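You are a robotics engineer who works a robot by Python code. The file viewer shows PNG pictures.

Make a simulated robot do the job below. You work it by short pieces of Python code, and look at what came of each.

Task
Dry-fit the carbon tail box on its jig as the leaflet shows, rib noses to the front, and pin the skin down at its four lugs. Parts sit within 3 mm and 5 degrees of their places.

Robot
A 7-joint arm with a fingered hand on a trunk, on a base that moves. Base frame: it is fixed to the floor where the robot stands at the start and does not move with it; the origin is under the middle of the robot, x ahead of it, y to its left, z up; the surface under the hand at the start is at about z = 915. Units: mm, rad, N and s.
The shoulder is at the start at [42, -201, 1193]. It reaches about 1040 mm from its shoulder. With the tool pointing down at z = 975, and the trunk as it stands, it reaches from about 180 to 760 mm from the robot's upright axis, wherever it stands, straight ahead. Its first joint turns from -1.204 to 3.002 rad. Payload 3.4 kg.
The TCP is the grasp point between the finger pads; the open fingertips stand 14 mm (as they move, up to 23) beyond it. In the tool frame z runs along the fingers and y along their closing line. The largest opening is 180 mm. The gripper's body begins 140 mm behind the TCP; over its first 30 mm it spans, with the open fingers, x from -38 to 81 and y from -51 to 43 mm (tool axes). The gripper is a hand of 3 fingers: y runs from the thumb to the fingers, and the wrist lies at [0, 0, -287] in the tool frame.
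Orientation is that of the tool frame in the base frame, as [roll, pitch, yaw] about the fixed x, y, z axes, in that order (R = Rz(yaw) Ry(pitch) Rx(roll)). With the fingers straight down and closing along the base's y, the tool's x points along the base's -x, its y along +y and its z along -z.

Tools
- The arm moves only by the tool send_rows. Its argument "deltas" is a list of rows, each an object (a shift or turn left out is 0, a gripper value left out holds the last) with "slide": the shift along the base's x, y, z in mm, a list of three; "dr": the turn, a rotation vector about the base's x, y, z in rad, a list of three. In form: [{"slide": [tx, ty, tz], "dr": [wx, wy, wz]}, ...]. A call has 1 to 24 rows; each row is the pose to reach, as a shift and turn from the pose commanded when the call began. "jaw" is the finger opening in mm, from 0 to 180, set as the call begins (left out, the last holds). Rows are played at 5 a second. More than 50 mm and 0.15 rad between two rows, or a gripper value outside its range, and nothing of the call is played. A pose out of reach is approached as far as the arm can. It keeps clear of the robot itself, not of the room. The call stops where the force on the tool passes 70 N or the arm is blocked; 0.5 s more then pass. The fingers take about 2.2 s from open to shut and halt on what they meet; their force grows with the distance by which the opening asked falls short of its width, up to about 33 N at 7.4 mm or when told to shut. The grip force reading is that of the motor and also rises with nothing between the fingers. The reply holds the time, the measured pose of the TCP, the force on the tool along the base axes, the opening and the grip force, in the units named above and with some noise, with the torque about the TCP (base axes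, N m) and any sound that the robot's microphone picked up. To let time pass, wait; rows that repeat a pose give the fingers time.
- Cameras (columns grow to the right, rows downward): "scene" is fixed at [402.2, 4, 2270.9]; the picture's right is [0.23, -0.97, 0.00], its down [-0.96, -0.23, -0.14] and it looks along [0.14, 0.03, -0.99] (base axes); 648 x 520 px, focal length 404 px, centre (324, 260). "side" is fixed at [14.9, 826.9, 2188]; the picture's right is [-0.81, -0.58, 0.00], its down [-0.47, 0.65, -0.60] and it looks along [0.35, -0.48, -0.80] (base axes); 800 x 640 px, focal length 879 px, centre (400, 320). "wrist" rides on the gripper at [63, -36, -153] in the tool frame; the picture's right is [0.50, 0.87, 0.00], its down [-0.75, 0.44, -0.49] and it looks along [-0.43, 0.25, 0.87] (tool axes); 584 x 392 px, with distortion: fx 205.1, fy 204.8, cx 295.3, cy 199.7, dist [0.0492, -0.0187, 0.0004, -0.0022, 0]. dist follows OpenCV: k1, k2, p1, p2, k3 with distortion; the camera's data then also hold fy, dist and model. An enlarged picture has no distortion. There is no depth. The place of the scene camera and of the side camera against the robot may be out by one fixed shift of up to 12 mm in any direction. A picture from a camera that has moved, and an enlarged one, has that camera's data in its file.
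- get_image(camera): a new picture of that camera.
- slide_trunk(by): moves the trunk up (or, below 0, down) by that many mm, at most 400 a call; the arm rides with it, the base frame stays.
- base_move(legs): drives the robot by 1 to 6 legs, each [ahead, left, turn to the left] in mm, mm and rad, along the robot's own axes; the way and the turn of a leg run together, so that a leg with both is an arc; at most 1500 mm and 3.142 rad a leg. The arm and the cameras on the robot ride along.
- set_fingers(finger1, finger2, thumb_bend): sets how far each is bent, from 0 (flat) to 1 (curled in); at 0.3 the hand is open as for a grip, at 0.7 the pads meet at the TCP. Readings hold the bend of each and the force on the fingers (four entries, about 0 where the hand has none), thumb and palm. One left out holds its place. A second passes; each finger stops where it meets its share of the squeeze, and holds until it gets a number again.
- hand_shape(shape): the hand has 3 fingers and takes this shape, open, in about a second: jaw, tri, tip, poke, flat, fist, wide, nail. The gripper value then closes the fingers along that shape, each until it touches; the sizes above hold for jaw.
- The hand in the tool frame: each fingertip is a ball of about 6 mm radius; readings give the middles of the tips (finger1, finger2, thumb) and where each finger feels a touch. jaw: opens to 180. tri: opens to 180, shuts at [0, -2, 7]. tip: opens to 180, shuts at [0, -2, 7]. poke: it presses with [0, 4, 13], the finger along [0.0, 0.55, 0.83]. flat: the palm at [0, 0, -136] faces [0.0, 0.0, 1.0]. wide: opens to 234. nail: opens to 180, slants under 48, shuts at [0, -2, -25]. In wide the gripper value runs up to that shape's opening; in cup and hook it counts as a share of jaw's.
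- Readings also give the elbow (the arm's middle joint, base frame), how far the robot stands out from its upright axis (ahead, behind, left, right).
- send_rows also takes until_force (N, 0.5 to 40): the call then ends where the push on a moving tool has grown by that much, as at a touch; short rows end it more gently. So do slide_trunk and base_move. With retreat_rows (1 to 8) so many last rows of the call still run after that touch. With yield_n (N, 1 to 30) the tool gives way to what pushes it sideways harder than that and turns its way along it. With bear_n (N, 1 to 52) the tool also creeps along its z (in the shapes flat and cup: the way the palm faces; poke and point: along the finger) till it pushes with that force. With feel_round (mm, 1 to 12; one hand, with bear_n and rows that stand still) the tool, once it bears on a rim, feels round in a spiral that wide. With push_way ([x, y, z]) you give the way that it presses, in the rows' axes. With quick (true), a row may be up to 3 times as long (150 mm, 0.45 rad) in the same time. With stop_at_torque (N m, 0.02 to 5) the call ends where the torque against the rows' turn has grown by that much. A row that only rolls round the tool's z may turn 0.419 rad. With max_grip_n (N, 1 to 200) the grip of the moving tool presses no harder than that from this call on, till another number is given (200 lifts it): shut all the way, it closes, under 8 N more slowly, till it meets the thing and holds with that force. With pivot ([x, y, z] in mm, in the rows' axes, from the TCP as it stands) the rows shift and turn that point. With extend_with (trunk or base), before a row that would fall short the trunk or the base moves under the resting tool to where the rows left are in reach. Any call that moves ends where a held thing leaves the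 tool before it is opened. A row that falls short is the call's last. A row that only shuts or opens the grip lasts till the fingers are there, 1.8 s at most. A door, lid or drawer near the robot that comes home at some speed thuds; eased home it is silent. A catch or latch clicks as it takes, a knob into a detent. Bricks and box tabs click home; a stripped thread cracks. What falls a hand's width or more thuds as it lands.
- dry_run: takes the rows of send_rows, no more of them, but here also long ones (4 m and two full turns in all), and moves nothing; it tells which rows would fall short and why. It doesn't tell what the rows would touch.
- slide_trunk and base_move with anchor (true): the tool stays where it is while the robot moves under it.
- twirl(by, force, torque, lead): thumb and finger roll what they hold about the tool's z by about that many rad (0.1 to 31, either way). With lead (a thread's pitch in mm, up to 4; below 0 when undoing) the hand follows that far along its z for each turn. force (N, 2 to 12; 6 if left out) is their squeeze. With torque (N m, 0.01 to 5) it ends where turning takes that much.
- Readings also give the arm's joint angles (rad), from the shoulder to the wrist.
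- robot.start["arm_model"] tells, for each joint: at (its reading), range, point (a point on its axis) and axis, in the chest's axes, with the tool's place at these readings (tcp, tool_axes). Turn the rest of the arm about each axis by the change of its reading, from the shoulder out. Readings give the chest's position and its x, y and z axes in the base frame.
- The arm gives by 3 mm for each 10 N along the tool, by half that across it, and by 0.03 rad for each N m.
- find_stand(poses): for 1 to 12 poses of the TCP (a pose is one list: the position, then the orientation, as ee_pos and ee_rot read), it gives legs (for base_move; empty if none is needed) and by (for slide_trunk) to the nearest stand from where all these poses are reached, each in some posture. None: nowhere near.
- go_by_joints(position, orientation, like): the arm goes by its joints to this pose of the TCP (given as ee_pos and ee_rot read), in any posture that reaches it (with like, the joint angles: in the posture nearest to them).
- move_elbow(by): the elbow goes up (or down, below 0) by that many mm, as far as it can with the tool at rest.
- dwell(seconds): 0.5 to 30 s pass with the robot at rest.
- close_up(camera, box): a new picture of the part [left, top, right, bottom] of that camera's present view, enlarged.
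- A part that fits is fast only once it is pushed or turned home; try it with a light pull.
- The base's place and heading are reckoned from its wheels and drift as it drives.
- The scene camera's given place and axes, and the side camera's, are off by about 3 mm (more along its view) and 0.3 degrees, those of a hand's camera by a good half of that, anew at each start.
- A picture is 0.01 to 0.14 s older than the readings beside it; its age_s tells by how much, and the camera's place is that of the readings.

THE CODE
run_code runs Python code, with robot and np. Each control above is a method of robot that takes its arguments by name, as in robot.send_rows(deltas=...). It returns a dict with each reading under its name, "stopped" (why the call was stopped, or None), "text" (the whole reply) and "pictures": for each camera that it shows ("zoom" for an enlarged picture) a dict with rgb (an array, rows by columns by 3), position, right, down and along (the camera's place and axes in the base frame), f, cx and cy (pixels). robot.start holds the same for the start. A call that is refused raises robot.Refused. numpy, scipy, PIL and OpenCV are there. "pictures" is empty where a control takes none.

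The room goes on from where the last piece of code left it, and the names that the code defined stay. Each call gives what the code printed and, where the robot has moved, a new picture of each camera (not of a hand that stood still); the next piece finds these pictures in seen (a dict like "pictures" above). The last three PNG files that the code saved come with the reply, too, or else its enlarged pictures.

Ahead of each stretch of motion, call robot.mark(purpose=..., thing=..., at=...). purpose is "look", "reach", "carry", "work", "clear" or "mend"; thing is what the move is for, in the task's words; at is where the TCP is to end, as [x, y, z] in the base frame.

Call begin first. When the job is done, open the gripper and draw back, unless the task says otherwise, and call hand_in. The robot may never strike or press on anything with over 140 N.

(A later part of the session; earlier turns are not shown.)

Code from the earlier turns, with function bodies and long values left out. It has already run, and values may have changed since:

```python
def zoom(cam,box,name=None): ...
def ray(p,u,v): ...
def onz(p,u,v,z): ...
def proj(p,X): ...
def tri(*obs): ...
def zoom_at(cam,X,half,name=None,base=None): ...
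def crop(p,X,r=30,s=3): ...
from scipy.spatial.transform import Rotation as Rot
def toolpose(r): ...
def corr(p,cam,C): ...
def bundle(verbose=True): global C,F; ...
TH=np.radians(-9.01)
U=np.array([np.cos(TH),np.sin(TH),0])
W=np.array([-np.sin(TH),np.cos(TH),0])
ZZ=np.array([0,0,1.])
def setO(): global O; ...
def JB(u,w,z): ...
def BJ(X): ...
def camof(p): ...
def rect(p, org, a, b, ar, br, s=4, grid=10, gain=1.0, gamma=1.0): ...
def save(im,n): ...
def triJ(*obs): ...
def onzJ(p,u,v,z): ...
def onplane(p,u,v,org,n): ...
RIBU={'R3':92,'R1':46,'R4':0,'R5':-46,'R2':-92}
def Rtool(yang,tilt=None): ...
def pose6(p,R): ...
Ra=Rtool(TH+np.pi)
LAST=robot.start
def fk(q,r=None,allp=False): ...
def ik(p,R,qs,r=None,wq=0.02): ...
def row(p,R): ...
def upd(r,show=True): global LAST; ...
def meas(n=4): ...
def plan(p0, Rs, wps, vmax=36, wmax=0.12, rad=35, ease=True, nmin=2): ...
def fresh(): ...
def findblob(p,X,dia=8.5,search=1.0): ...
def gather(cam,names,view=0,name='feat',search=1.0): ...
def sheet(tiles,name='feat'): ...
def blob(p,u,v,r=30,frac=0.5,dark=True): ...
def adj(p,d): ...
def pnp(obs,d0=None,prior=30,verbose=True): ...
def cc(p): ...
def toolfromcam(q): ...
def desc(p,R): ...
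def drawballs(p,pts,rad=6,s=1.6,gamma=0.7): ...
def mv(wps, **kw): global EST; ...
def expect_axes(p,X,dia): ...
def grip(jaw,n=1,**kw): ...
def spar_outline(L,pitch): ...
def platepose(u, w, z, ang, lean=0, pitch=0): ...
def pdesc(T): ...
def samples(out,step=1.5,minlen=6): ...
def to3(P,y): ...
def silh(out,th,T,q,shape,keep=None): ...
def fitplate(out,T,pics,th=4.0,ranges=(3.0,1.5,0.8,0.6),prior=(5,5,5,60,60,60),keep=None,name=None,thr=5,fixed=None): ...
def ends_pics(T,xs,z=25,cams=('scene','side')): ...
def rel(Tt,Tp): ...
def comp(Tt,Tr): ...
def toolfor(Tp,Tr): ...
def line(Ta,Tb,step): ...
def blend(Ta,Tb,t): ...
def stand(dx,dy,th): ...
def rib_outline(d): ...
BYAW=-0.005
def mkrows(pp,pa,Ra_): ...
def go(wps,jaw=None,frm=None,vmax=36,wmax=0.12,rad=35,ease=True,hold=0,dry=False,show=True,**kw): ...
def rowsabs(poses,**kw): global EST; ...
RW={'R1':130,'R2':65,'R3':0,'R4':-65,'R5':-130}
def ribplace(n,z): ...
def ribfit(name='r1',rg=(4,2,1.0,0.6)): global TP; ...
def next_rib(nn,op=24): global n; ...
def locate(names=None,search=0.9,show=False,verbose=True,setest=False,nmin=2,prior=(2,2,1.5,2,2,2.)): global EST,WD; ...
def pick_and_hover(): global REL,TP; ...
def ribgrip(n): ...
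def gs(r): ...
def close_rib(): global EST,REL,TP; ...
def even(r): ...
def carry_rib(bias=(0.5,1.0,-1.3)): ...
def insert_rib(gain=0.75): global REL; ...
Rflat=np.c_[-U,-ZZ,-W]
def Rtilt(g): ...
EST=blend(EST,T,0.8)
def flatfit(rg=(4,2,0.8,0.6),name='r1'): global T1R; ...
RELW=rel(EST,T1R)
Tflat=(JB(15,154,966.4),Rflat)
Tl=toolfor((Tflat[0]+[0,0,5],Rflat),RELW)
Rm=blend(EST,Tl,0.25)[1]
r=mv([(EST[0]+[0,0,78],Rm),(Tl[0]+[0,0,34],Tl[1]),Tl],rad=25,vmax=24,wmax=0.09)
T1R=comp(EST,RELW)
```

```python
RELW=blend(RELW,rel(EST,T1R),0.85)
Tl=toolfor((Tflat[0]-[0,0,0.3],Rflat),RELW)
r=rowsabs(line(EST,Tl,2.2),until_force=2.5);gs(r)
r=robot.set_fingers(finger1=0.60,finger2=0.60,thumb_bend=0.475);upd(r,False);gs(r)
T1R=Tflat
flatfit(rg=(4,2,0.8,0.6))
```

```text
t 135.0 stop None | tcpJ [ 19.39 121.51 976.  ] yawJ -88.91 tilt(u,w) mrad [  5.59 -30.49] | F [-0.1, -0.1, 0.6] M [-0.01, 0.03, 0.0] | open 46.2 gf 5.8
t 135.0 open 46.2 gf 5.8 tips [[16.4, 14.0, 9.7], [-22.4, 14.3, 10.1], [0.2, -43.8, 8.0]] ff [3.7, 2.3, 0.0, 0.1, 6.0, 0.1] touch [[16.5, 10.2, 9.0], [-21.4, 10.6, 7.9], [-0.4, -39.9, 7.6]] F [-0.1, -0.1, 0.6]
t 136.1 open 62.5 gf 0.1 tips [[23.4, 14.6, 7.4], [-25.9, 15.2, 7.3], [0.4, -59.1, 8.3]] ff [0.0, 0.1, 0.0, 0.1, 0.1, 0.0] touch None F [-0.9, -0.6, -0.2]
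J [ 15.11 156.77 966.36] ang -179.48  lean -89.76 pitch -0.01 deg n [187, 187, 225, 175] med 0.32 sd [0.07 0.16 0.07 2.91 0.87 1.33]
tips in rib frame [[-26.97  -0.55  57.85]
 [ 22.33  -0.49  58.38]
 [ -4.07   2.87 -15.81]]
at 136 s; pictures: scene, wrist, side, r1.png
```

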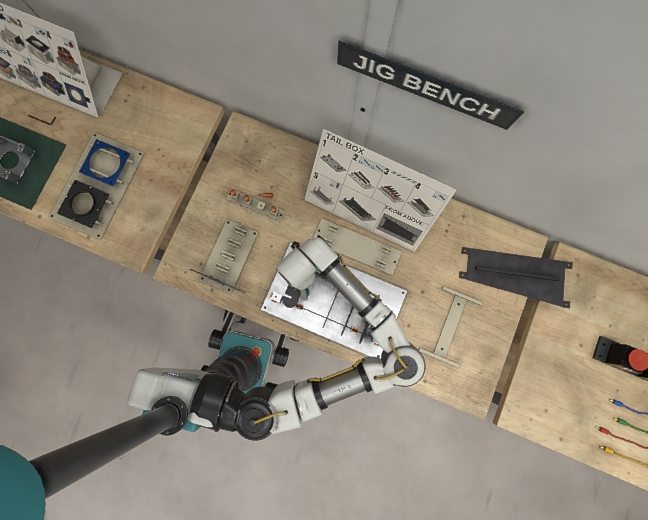

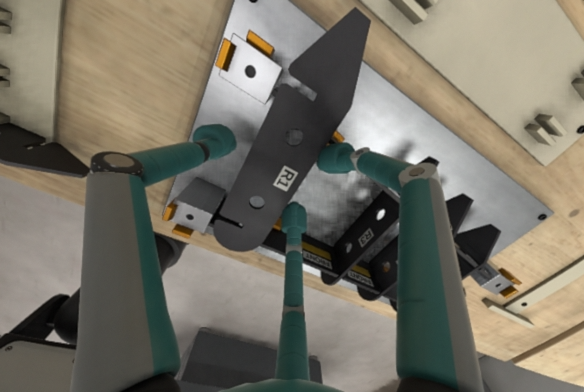

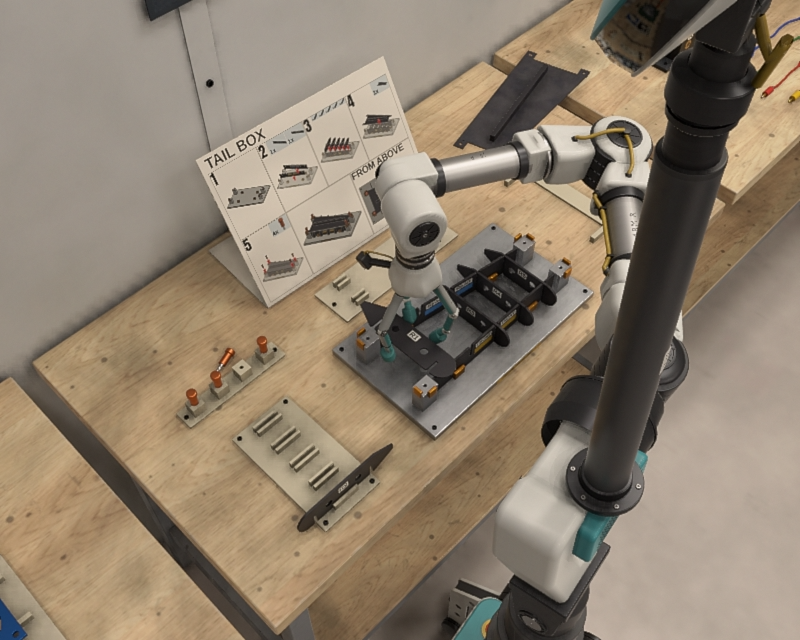

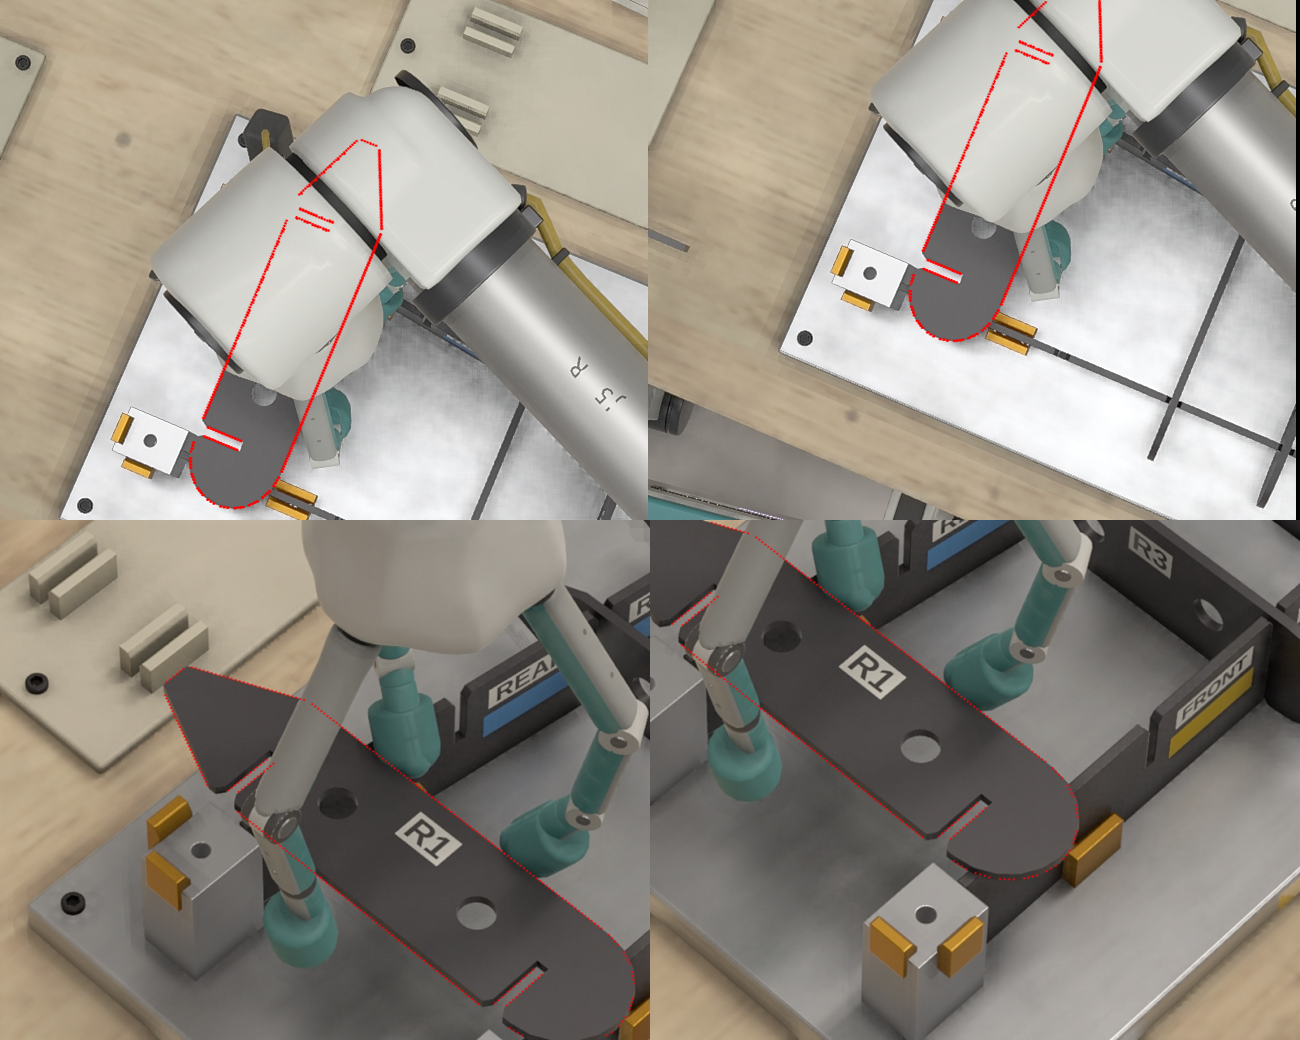

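```python
def RU(g): return Rot.from_rotvec(U*np.radians(g)).as_matrix()
Rc=Rtool(TH+np.pi/2)
Rs=RU(46)@Rc
w0=BJ(T1R[0])[1]
Th=(JB(19,w0-60+11.7,998),Rs)
wps=[(EST[0]+[0,0,45]-2*W,None),(JB(19,112,1030),RU(20)@Ra),(JB(19,108,1020),RU(44)@Rc),Th]
mv(wps,dry=True,wmax=0.13,rad=20)
q=np.array(LAST['joint angles'])
for p,R in wps[1:]:
    q,e=ik(p,R,q);print(q,round(e,2))
```

```text
29 rows: would fall short: row 14, 15 (row 14: joint 7 at its end (1 is at the shoulder); short by 2.0 mm and 0.96 rad; another posture of the arm reaches the last pose; with extend_with the robot looks for a place from which the rows are in reach)

[ 1.83  1.35 -1.55  2.04 -1.21  1.47  0.86] 0.0
[ 1.7   1.59 -1.68  2.01 -0.9   1.16  1.97] 0.0
[ 1.66  1.61 -1.72  2.   -0.87  1.1   1.89] 0.0
at 136 s; pictures: scene, wrist, side
```

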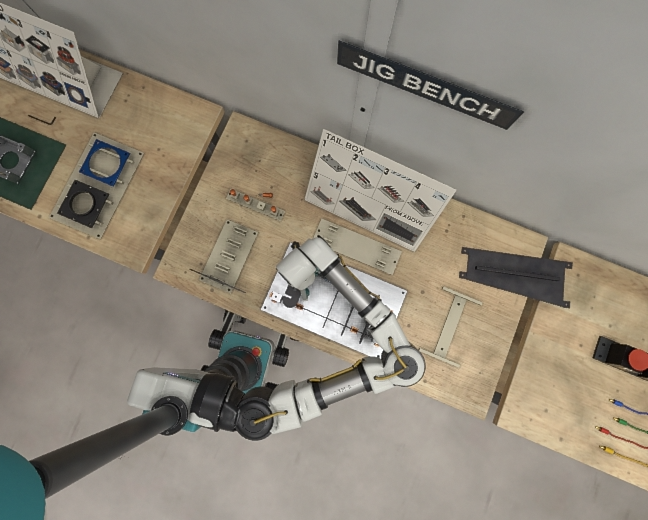

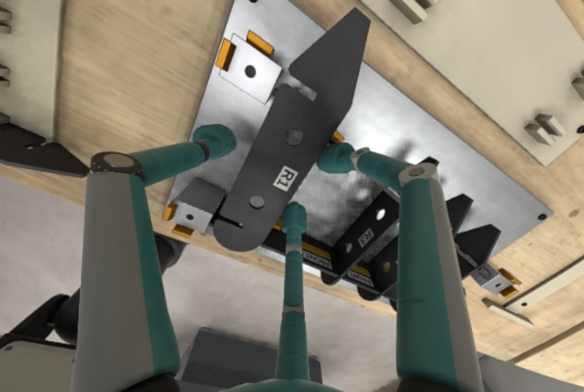

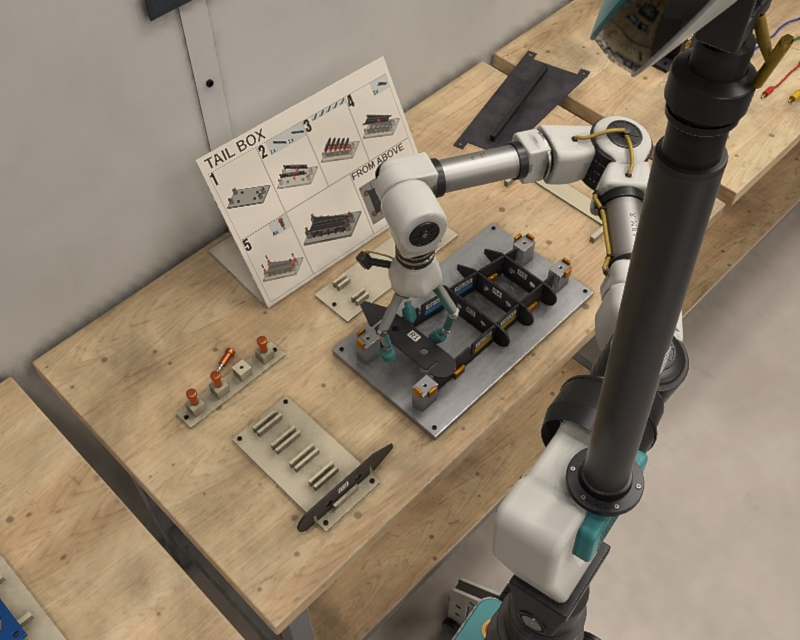

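```python
def mkrows(pp,pa,Ra_):
    B=Rot.from_rotvec([0,0,-BYAW]).as_matrix();rows=[];prev=np.zeros(3)
    for p,R in pp:
        rv=Rot.from_matrix(R@Ra_.T).as_rotvec();a=np.linalg.norm(rv)
        if a>1e-6:
            alt=rv*(a-2*np.pi)/a
            if np.linalg.norm(alt-prev)<np.linalg.norm(rv-prev): rv=alt
        prev=rv
        rows.append({'slide':[float(v) for v in B@(p-pa)],'dr':[float(v) for v in B@rv]})
    return rows
pts=plan(*EST,wps,36,0.13,20)
txt=robot.dry_run(deltas=mkrows(pts[1::2]+[pts[-1]],*EST))['text'];print(txt)
if txt.startswith('every row'):
    robot.mark(purpose='mend',thing='rib R1',at=[float(v) for v in JB(19,w0-38+11.7,975.6)])
    r=mv(wps[:1],vmax=22,show=False)
    r=mv(wps[1:],jaw=36,wmax=0.125,rad=20);gs(r);print(r['joint angles'])
    T=locate(show=True)
```

```text
every row is in reach
fingertips at the last pose, as now bent (base frame): [[483.0, 118.0, 1006.0], [532.0, 111.0, 1005.0], [499.0, 64.0, 952.0]]
t 144.5 stop None | tcpJ [ 20.3  117.09 999.8 ] yawJ 90.32 tilt(u,w) mrad [ -5.49 719.14] | F [0.1, -0.5, 0.5] M [-0.07, -0.01, 0.02] | open 34.5 gf 0.0
t 144.5 open 34.5 gf 0.0 tips [[21.1, 12.4, 7.0], [-20.8, 12.6, 7.2], [0.3, -25.0, 8.0]] ff [0.1, 0.0, 0.0, 0.0, 0.0, 0.0] touch None F [0.1, -0.5, 0.5]
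[1.58, 1.587, -1.628, 2.019, -0.88, 1.089, 1.923]
d [-0.18 -5.98  2.99  1.14 -0.3  -4.43] sd [0.69 0.59 0.57 1.85 1.67 1.68] 
  res {'jsFL': (-0.6, -0.4), 'rrRR': (0.3, 0.4), 'srL': (0.3, -0.1)}
est   J [ 19.   108.47 998.  ] yaw 90.00 tilt [ -0.   719.34]
read  J [ 20.3  117.09 999.8 ] yaw 90.32 tilt [ -5.49 719.14]
pnp   J [ 19.76 109.83 998.69] yaw 90.01 tilt [ -4.28 718.96]
at 144 s; pictures: scene, wrist, side, feat.png
```

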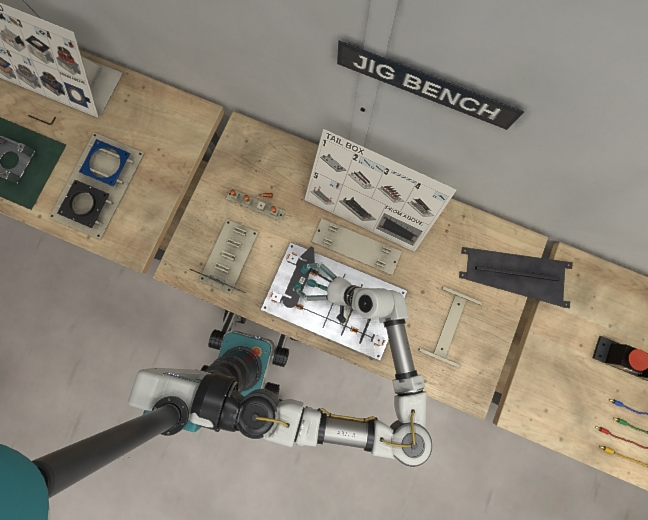

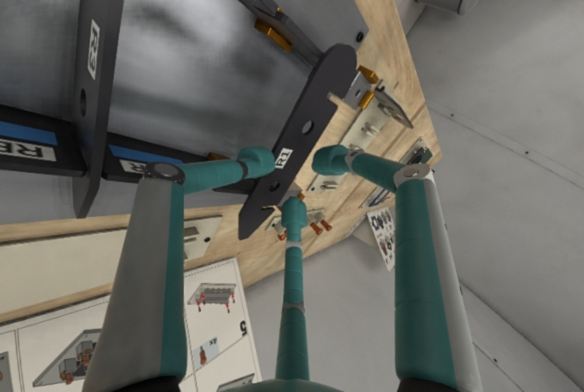

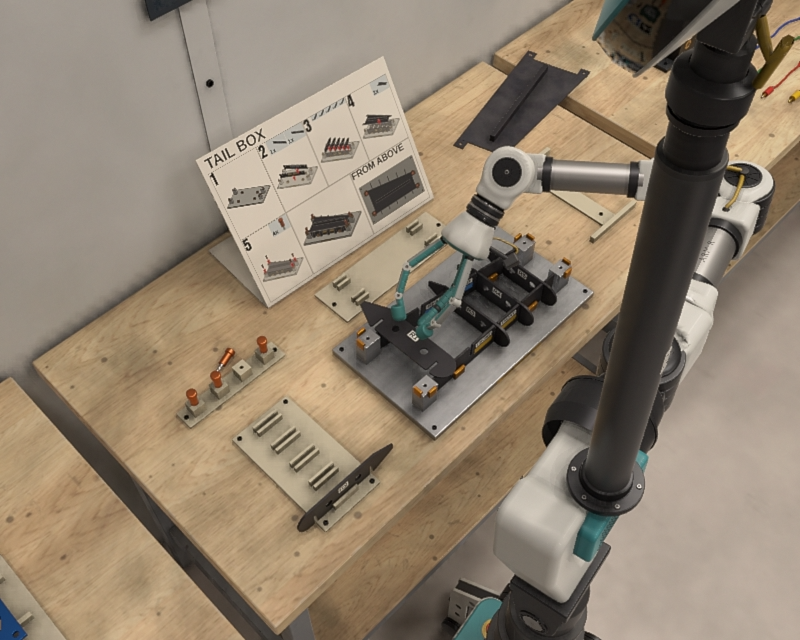

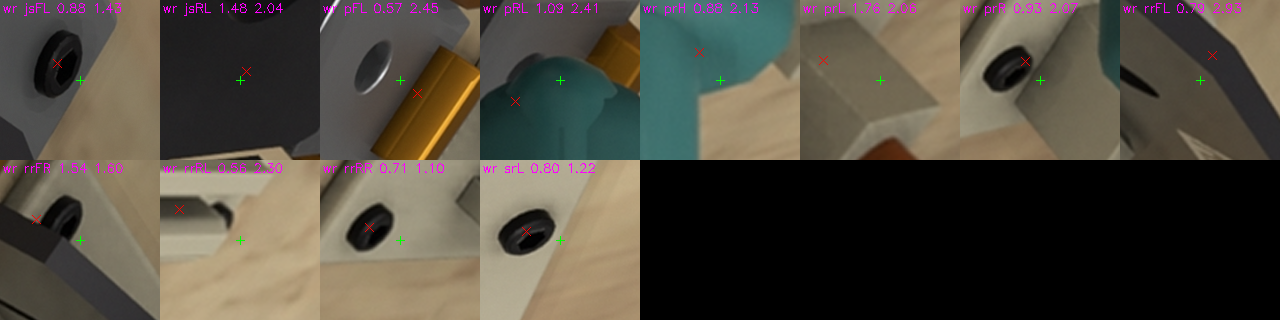

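```python
EST=blend(EST,T,0.8)
Ta=(JB(19,w0-60+11.6,976.1),Rs);Tb=(JB(19,w0-38+11.6,976.1),Rs)
pts=plan(*EST,[Ta,Tb],4.8,0.1,4,False)
r=rowsabs(pts,until_force=3);gs(r)
flatfit(rg=(3,1.5,0.8,0.6))
zoom('wrist',[215,110,375,240],'r2');
```

```text
t 146.9 stop None | tcpJ [ 19.26 137.68 977.2 ] yawJ 90.32 tilt(u,w) mrad [ -5.48 718.44] | F [0.4, -0.5, 0.2] M [0.0, 0.01, 0.01] | open 34.5 gf 0.0
t 146.9 open 34.5 gf 0.0 tips [[21.1, 12.4, 7.0], [-20.8, 12.6, 7.2], [0.3, -25.0, 8.0]] ff [0.0, 0.0, 0.0, 0.0, 0.0, 0.0] touch None F [0.4, -0.5, 0.2]
J [ 15.1  156.76 966.43] ang -179.47  lean -89.72 pitch -0.03 deg n [414, 379, 228, 173] med 0.33 sd [0.05 0.12 0.04 2.89 0.65 1.18]
tips in rib frame [[ 17.32 -13.78  12.51]
 [-24.58 -13.81  12.62]
 [ -3.26  13.68  38.1 ]]
at 147 s; pictures: scene, wrist, side, r1.png, r2.png
```

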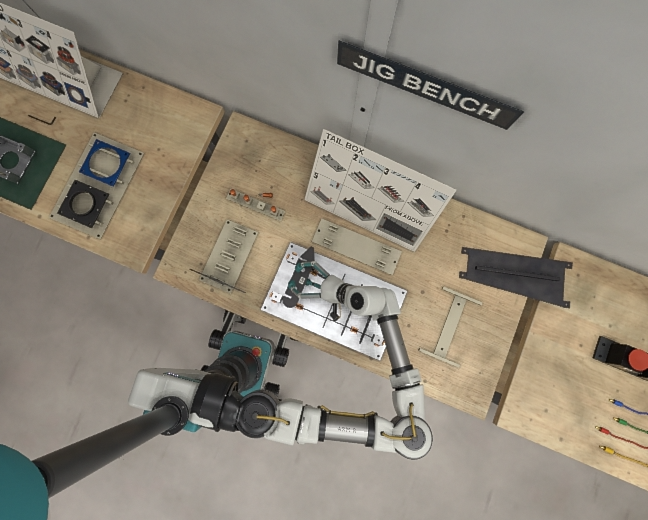

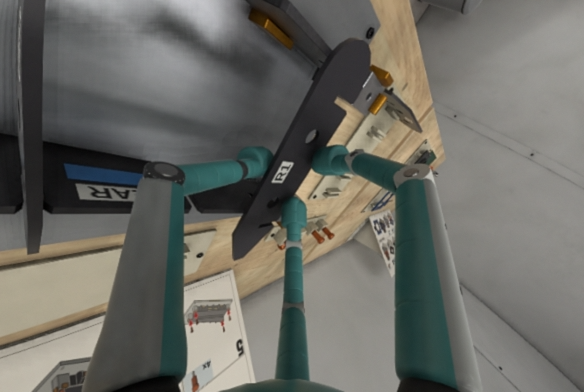

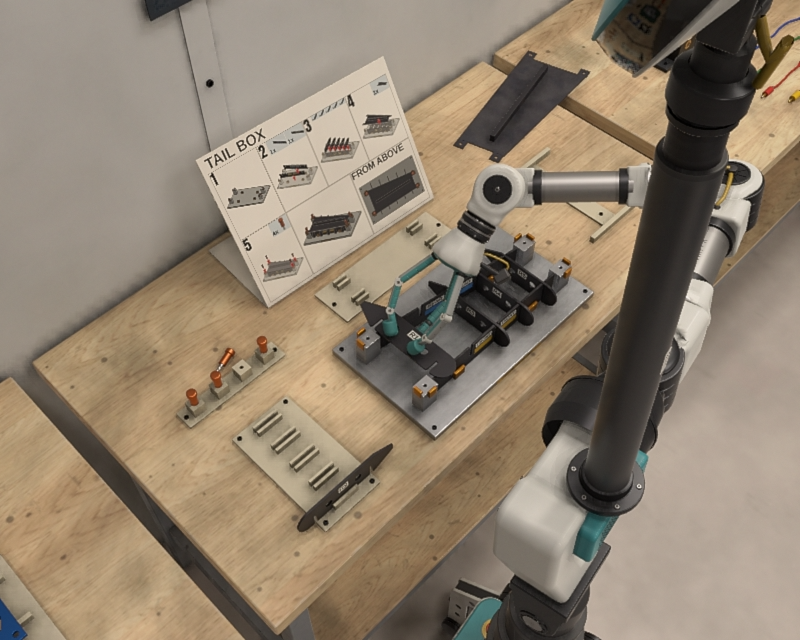

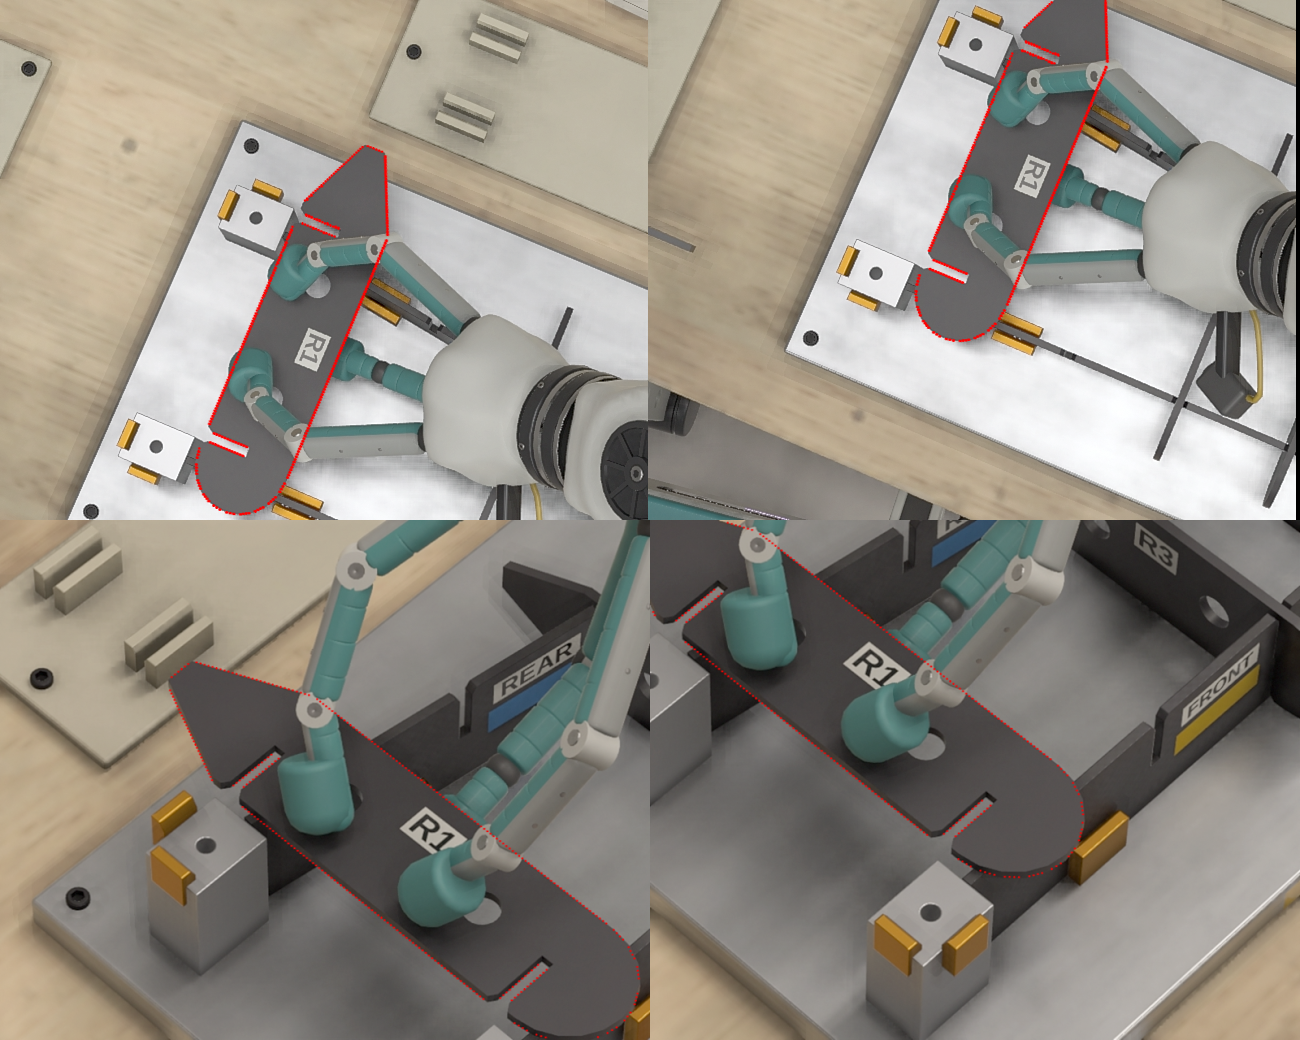

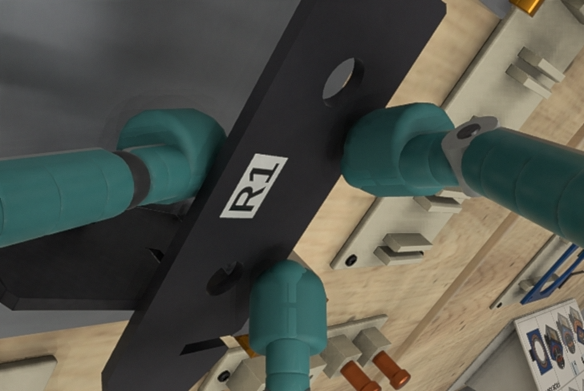

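```python
Tp=(JB(19,w0-27,997.2),Rs)
r=rowsabs(line(EST,Tp,3.5),jaw=24,max_grip_n=10);gs(r)
ph=np.radians(33)
Rr=Rot.from_rotvec(-U*ph).as_matrix()@T1R[1]
print('Zr in J',np.c_[U,W,ZZ].T@Rr[:,2])
T1R=(JB(15.1,w0+1,966),Rr)
flatfit(rg=(6,3,1.5,0.8,0.6))
print('Zr in J',np.c_[U,W,ZZ].T@T1R[1][:,2],'rel',rel(EST,T1R))
zoom('wrist',[215,110,375,240],'r2');
```

```text
t 148.7 stop None | tcpJ [ 19.51 138.03 996.8 ] yawJ 90.32 tilt(u,w) mrad [ -5.48 718.44] | F [0.4, -0.1, -0.9] M [0.0, -0.04, -0.03] | open 24.4 gf 0.0
t 148.7 open 24.4 gf 0.0 tips [[16.0, 9.3, 7.7], [-15.0, 8.8, 7.8], [-0.2, -19.3, 6.7]] ff [0.0, 0.1, 0.1, 0.1, 0.3, 0.0] touch [None, None, [0.2, -12.4, 6.1]] F [0.4, -0.1, -0.9]
Zr in J [ 0.01 -0.84  0.54]
J [ 15.35 155.82 965.47] ang -179.67  lean -56.46 pitch 0.24 deg n [286, 261, 248, 197] med 0.44 sd [0.06 0.14 0.05 3.76 0.78 1.37]
tips in rib frame [[ 12.29 -19.88  29.95]
 [-18.7  -19.17  30.02]
 [ -3.7    8.17  36.16]]
Zr in J [ 0.   -0.83  0.55] rel (array([ 3.65, -4.73, 40.78]), array([[ 1.  , -0.01, -0.  ],
       [-0.01, -0.98, -0.18],
       [-0.  ,  0.18, -0.98]]))
at 149 s; pictures: scene, wrist, side, r1.png, r2.png
```

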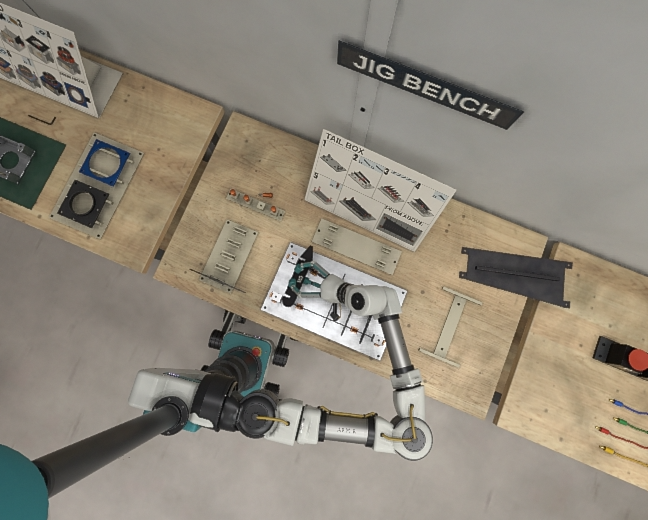

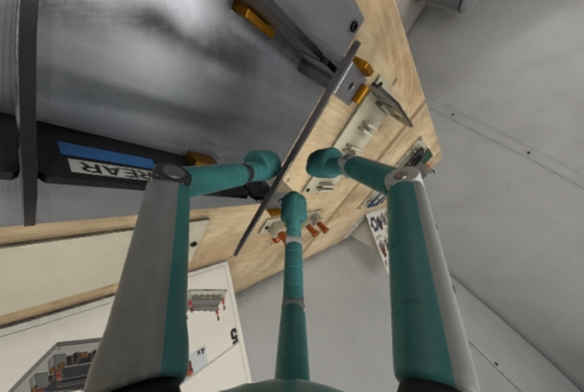

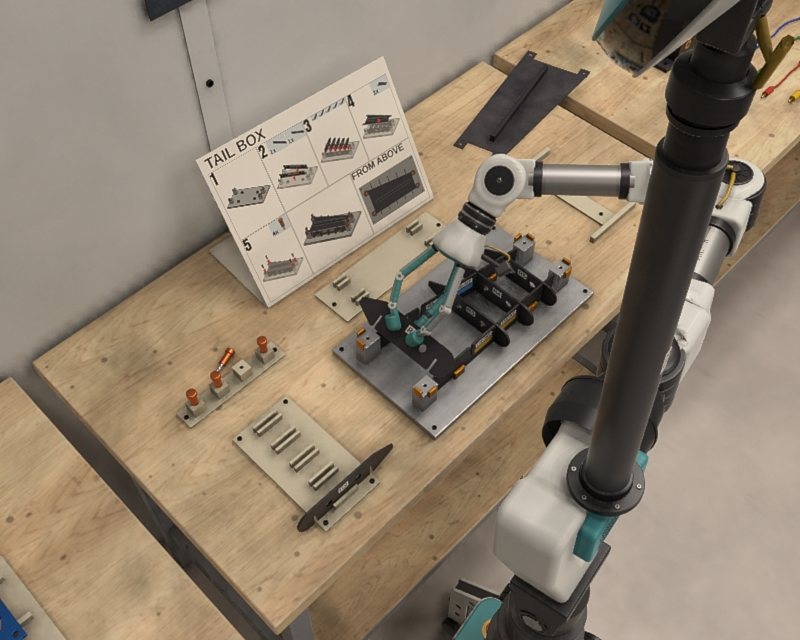

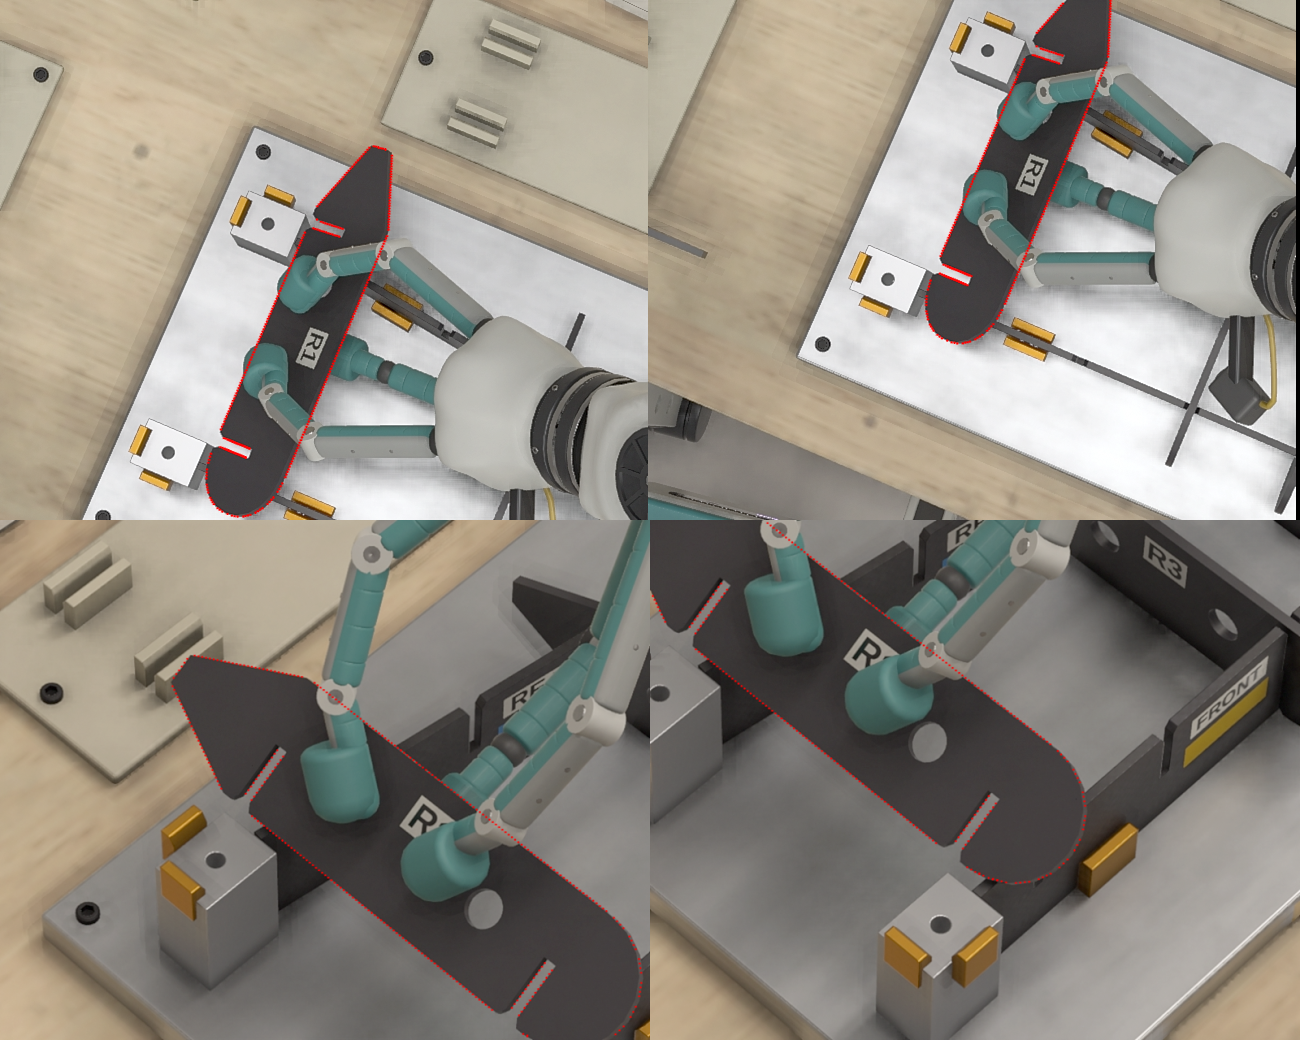

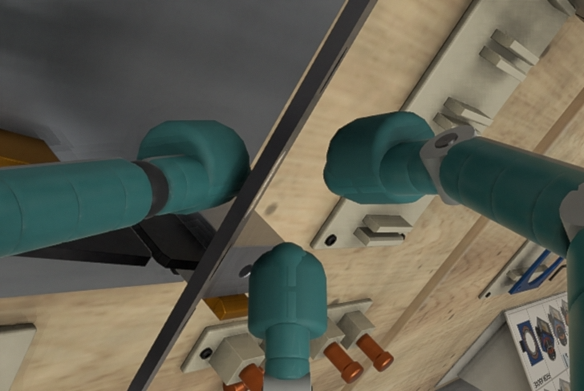

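```python
r=robot.send_rows(deltas=[{'slide':[0,0,0]}]*2,jaw=0,max_grip_n=10);upd(r,False);gs(r)
if r['finger forces'][4]<7:
    r=robot.dwell(seconds=0.6);upd(r,False);gs(r)
T1R=(T1R[0],Rot.from_rotvec(-U*np.radians(12)).as_matrix()@T1R[1])
flatfit(rg=(6,3,1.5,0.8,0.6))
print('Zr in J',np.c_[U,W,ZZ].T@T1R[1][:,2],'rel',rel(EST,T1R))
zoom('wrist',[215,110,375,240],'r2');
```

```text
t 150.4 open 2.6 gf 9.8 tips [[4.3, 2.9, 6.6], [-3.9, 3.0, 7.7], [0.1, -8.3, 6.9]] ff [0.0, 0.0, 0.0, 0.1, 9.9, 0.1] touch [None, None, [0.8, -4.1, 7.6]] F [-0.8, -0.8, -0.1]
J [ 15.81 157.37 965.57] ang -179.94  lean -45.61 pitch 0.09 deg n [311, 282, 266, 186] med 0.24 sd [0.06 0.1  0.05 2.4  0.76 1.16]
tips in rib frame [[ 1.09 -6.25 35.27]
 [-7.11 -6.34 34.16]
 [-3.09  4.96 34.89]]
Zr in J [-0.   -0.71  0.7 ] rel (array([ 3.19, -3.59, 41.82]), array([[ 1.  , -0.  ,  0.  ],
       [-0.  , -1.  ,  0.01],
       [ 0.  , -0.01, -1.  ]]))
at 150 s; pictures: scene, wrist, side, r1.png, r2.png
```

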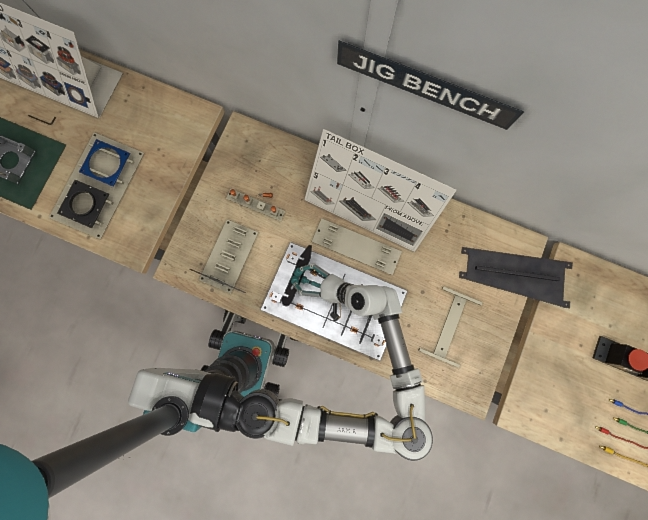

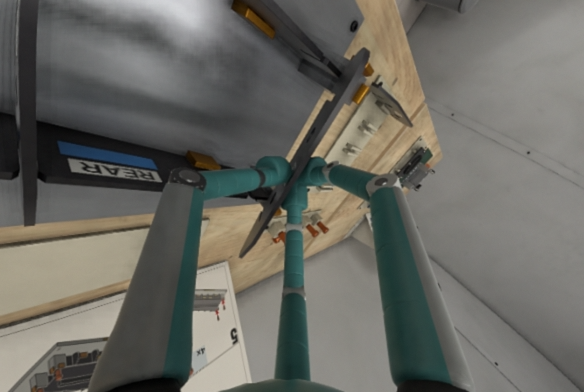

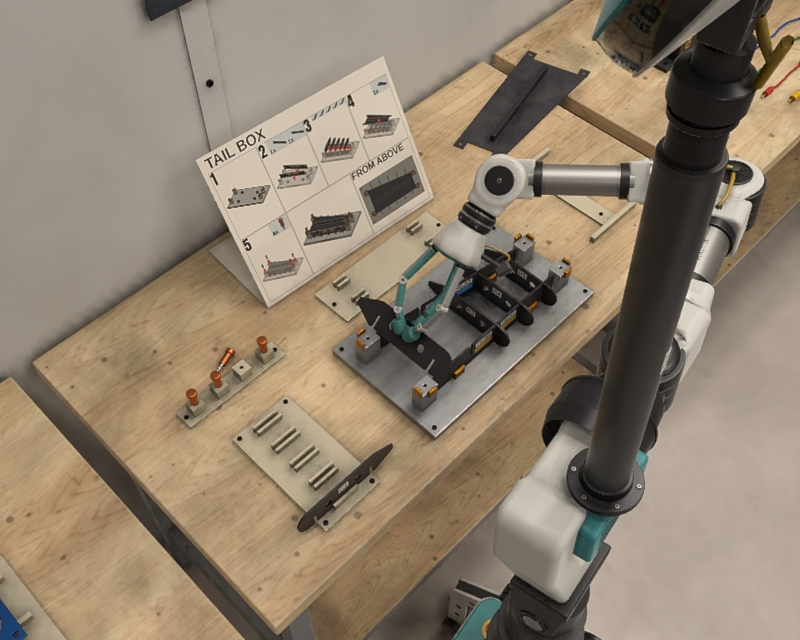

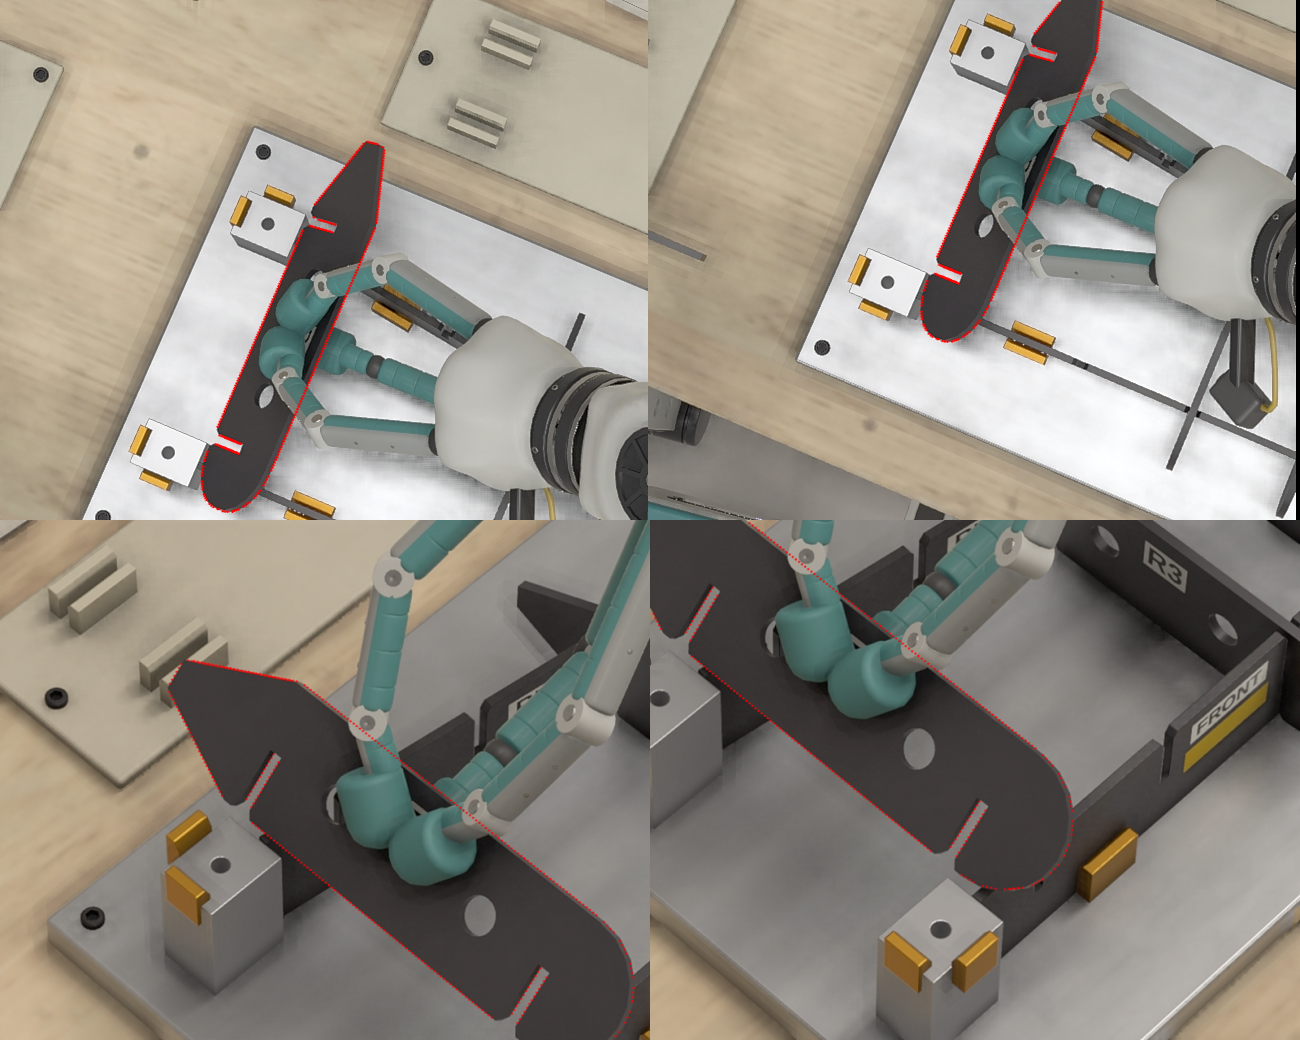

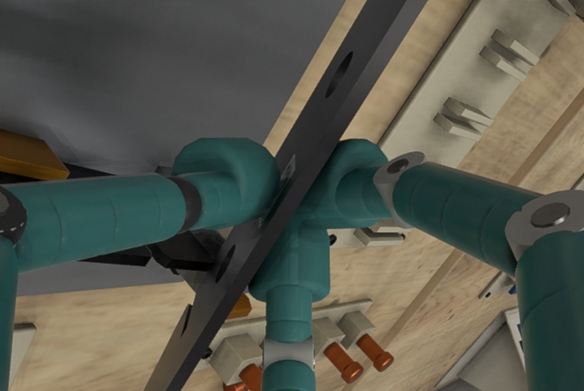

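```python
n='R1';REL=rel(EST,T1R)
Th=toolfor(ribplace(n,973),REL);print(desc(*Th))
wps=[(EST[0]+[0,0,14],None),(Th[0]+[0,0,6],Th[1]),Th]
txt=robot.dry_run(deltas=mkrows(plan(*EST,wps,20,0.09,8)+[toolfor(ribplace(n,914),REL)],*EST))['text'];print(txt)
if txt.startswith('every row'):
    robot.mark(purpose='carry',thing='rib R1',at=[float(v) for v in Th[0]-[0,0,59]])
    r=mv(wps,vmax=20,wmax=0.09,rad=8);gs(r);print(r['joint angles'])
    ribfit(rg=(7,3,1.5,0.8,0.6))
```

```text
J [   2.33  133.65 1014.85] yaw 90.01 tilt [-0.37  6.89]
every row is in reach
fingertips at the last pose, as now bent (base frame): [[487.0, 129.0, 950.0], [495.0, 128.0, 950.0], [489.0, 116.0, 950.0]]
t 153.3 stop None | tcpJ [   1.67  140.67 1016.4 ] yawJ 90.38 tilt(u,w) mrad [-2.1  14.58] | F [-0.8, 0.1, -0.2] M [0.0, 0.0, 0.0] | open 2.6 gf 9.7
t 153.3 open 2.6 gf 9.7 tips [[4.3, 2.9, 6.6], [-4.3, 3.3, 7.0], [0.1, -8.3, 6.9]] ff [0.0, 0.0, 0.1, 0.0, 10.1, 0.0] touch [None, None, [-0.2, -5.1, 6.6]] F [-0.8, 0.1, -0.2]
[1.869, 1.042, -1.545, 2.087, -1.356, 1.698, 2.777]
expect J [ -0.87 130.35 973.  ] ang -179.89  lean 0.00 pitch 0.00 deg
J [ -1.71 131.15 974.54] ang 179.54  lean -0.86 pitch -0.18 deg n [94, 96, 179, 154] med 0.39 sd [0.09 0.1  0.18 1.61 2.32 1.08]
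at 153 s; pictures: scene, wrist, side, r1.png
```

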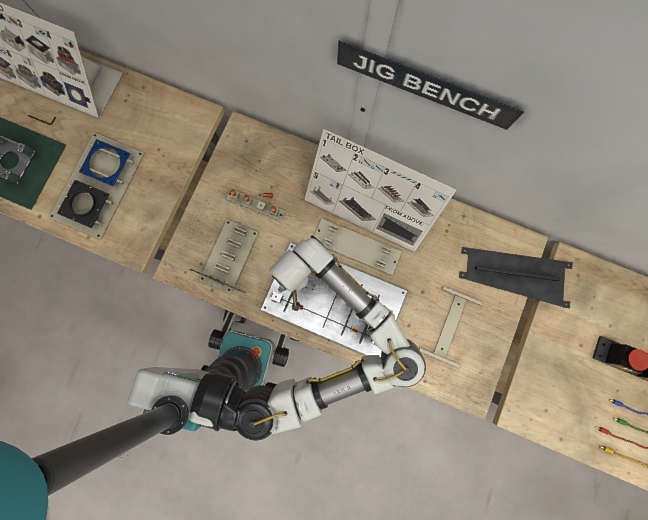

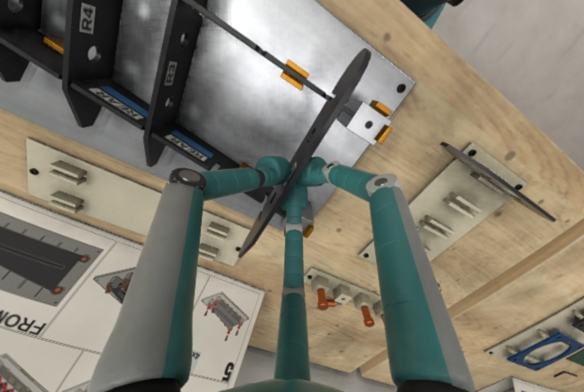

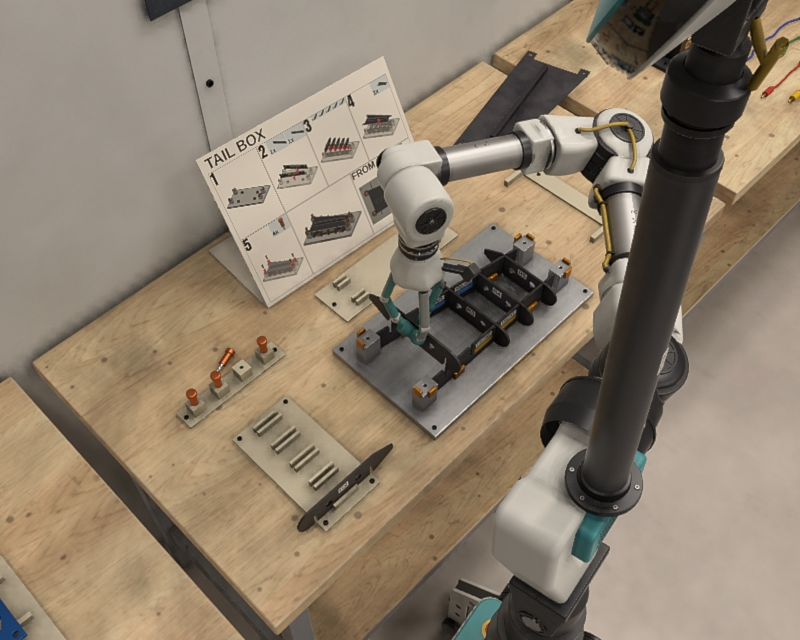

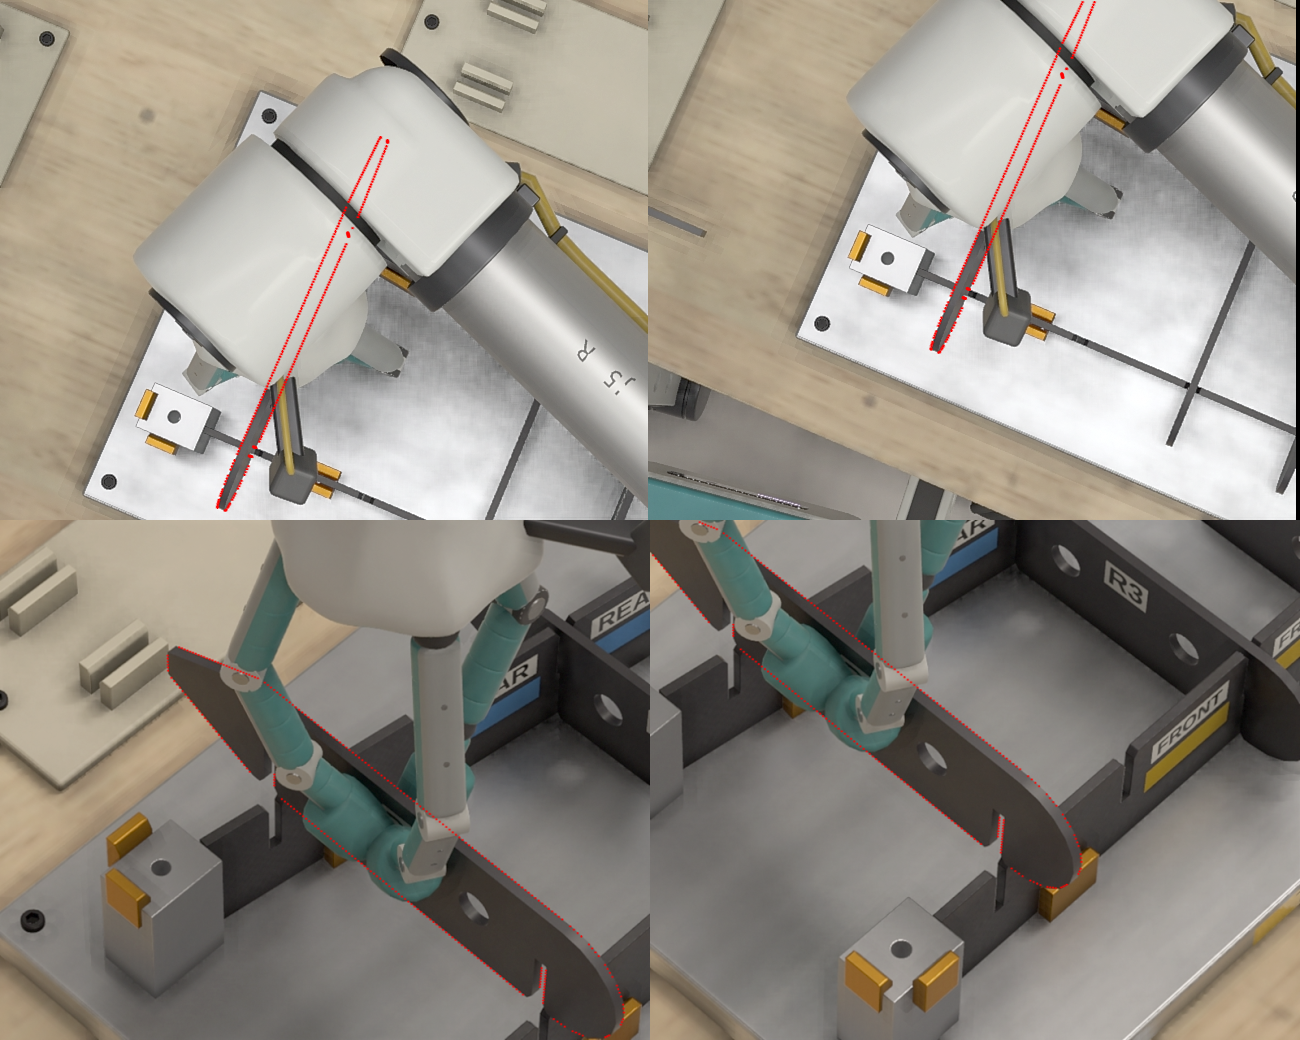

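```python
import inspect
print(n,RW,RIBU)
print(desc(*EST))
```

```text
R1 {'R1': 130, 'R2': 65, 'R3': 0, 'R4': -65, 'R5': -130} {'R3': 92, 'R1': 46, 'R4': 0, 'R5': -46, 'R2': -92}
J [   2.33  133.65 1014.85] yaw 90.01 tilt [-0.37  6.89]
at 153 s; pictures: none, as the robot has not moved
```

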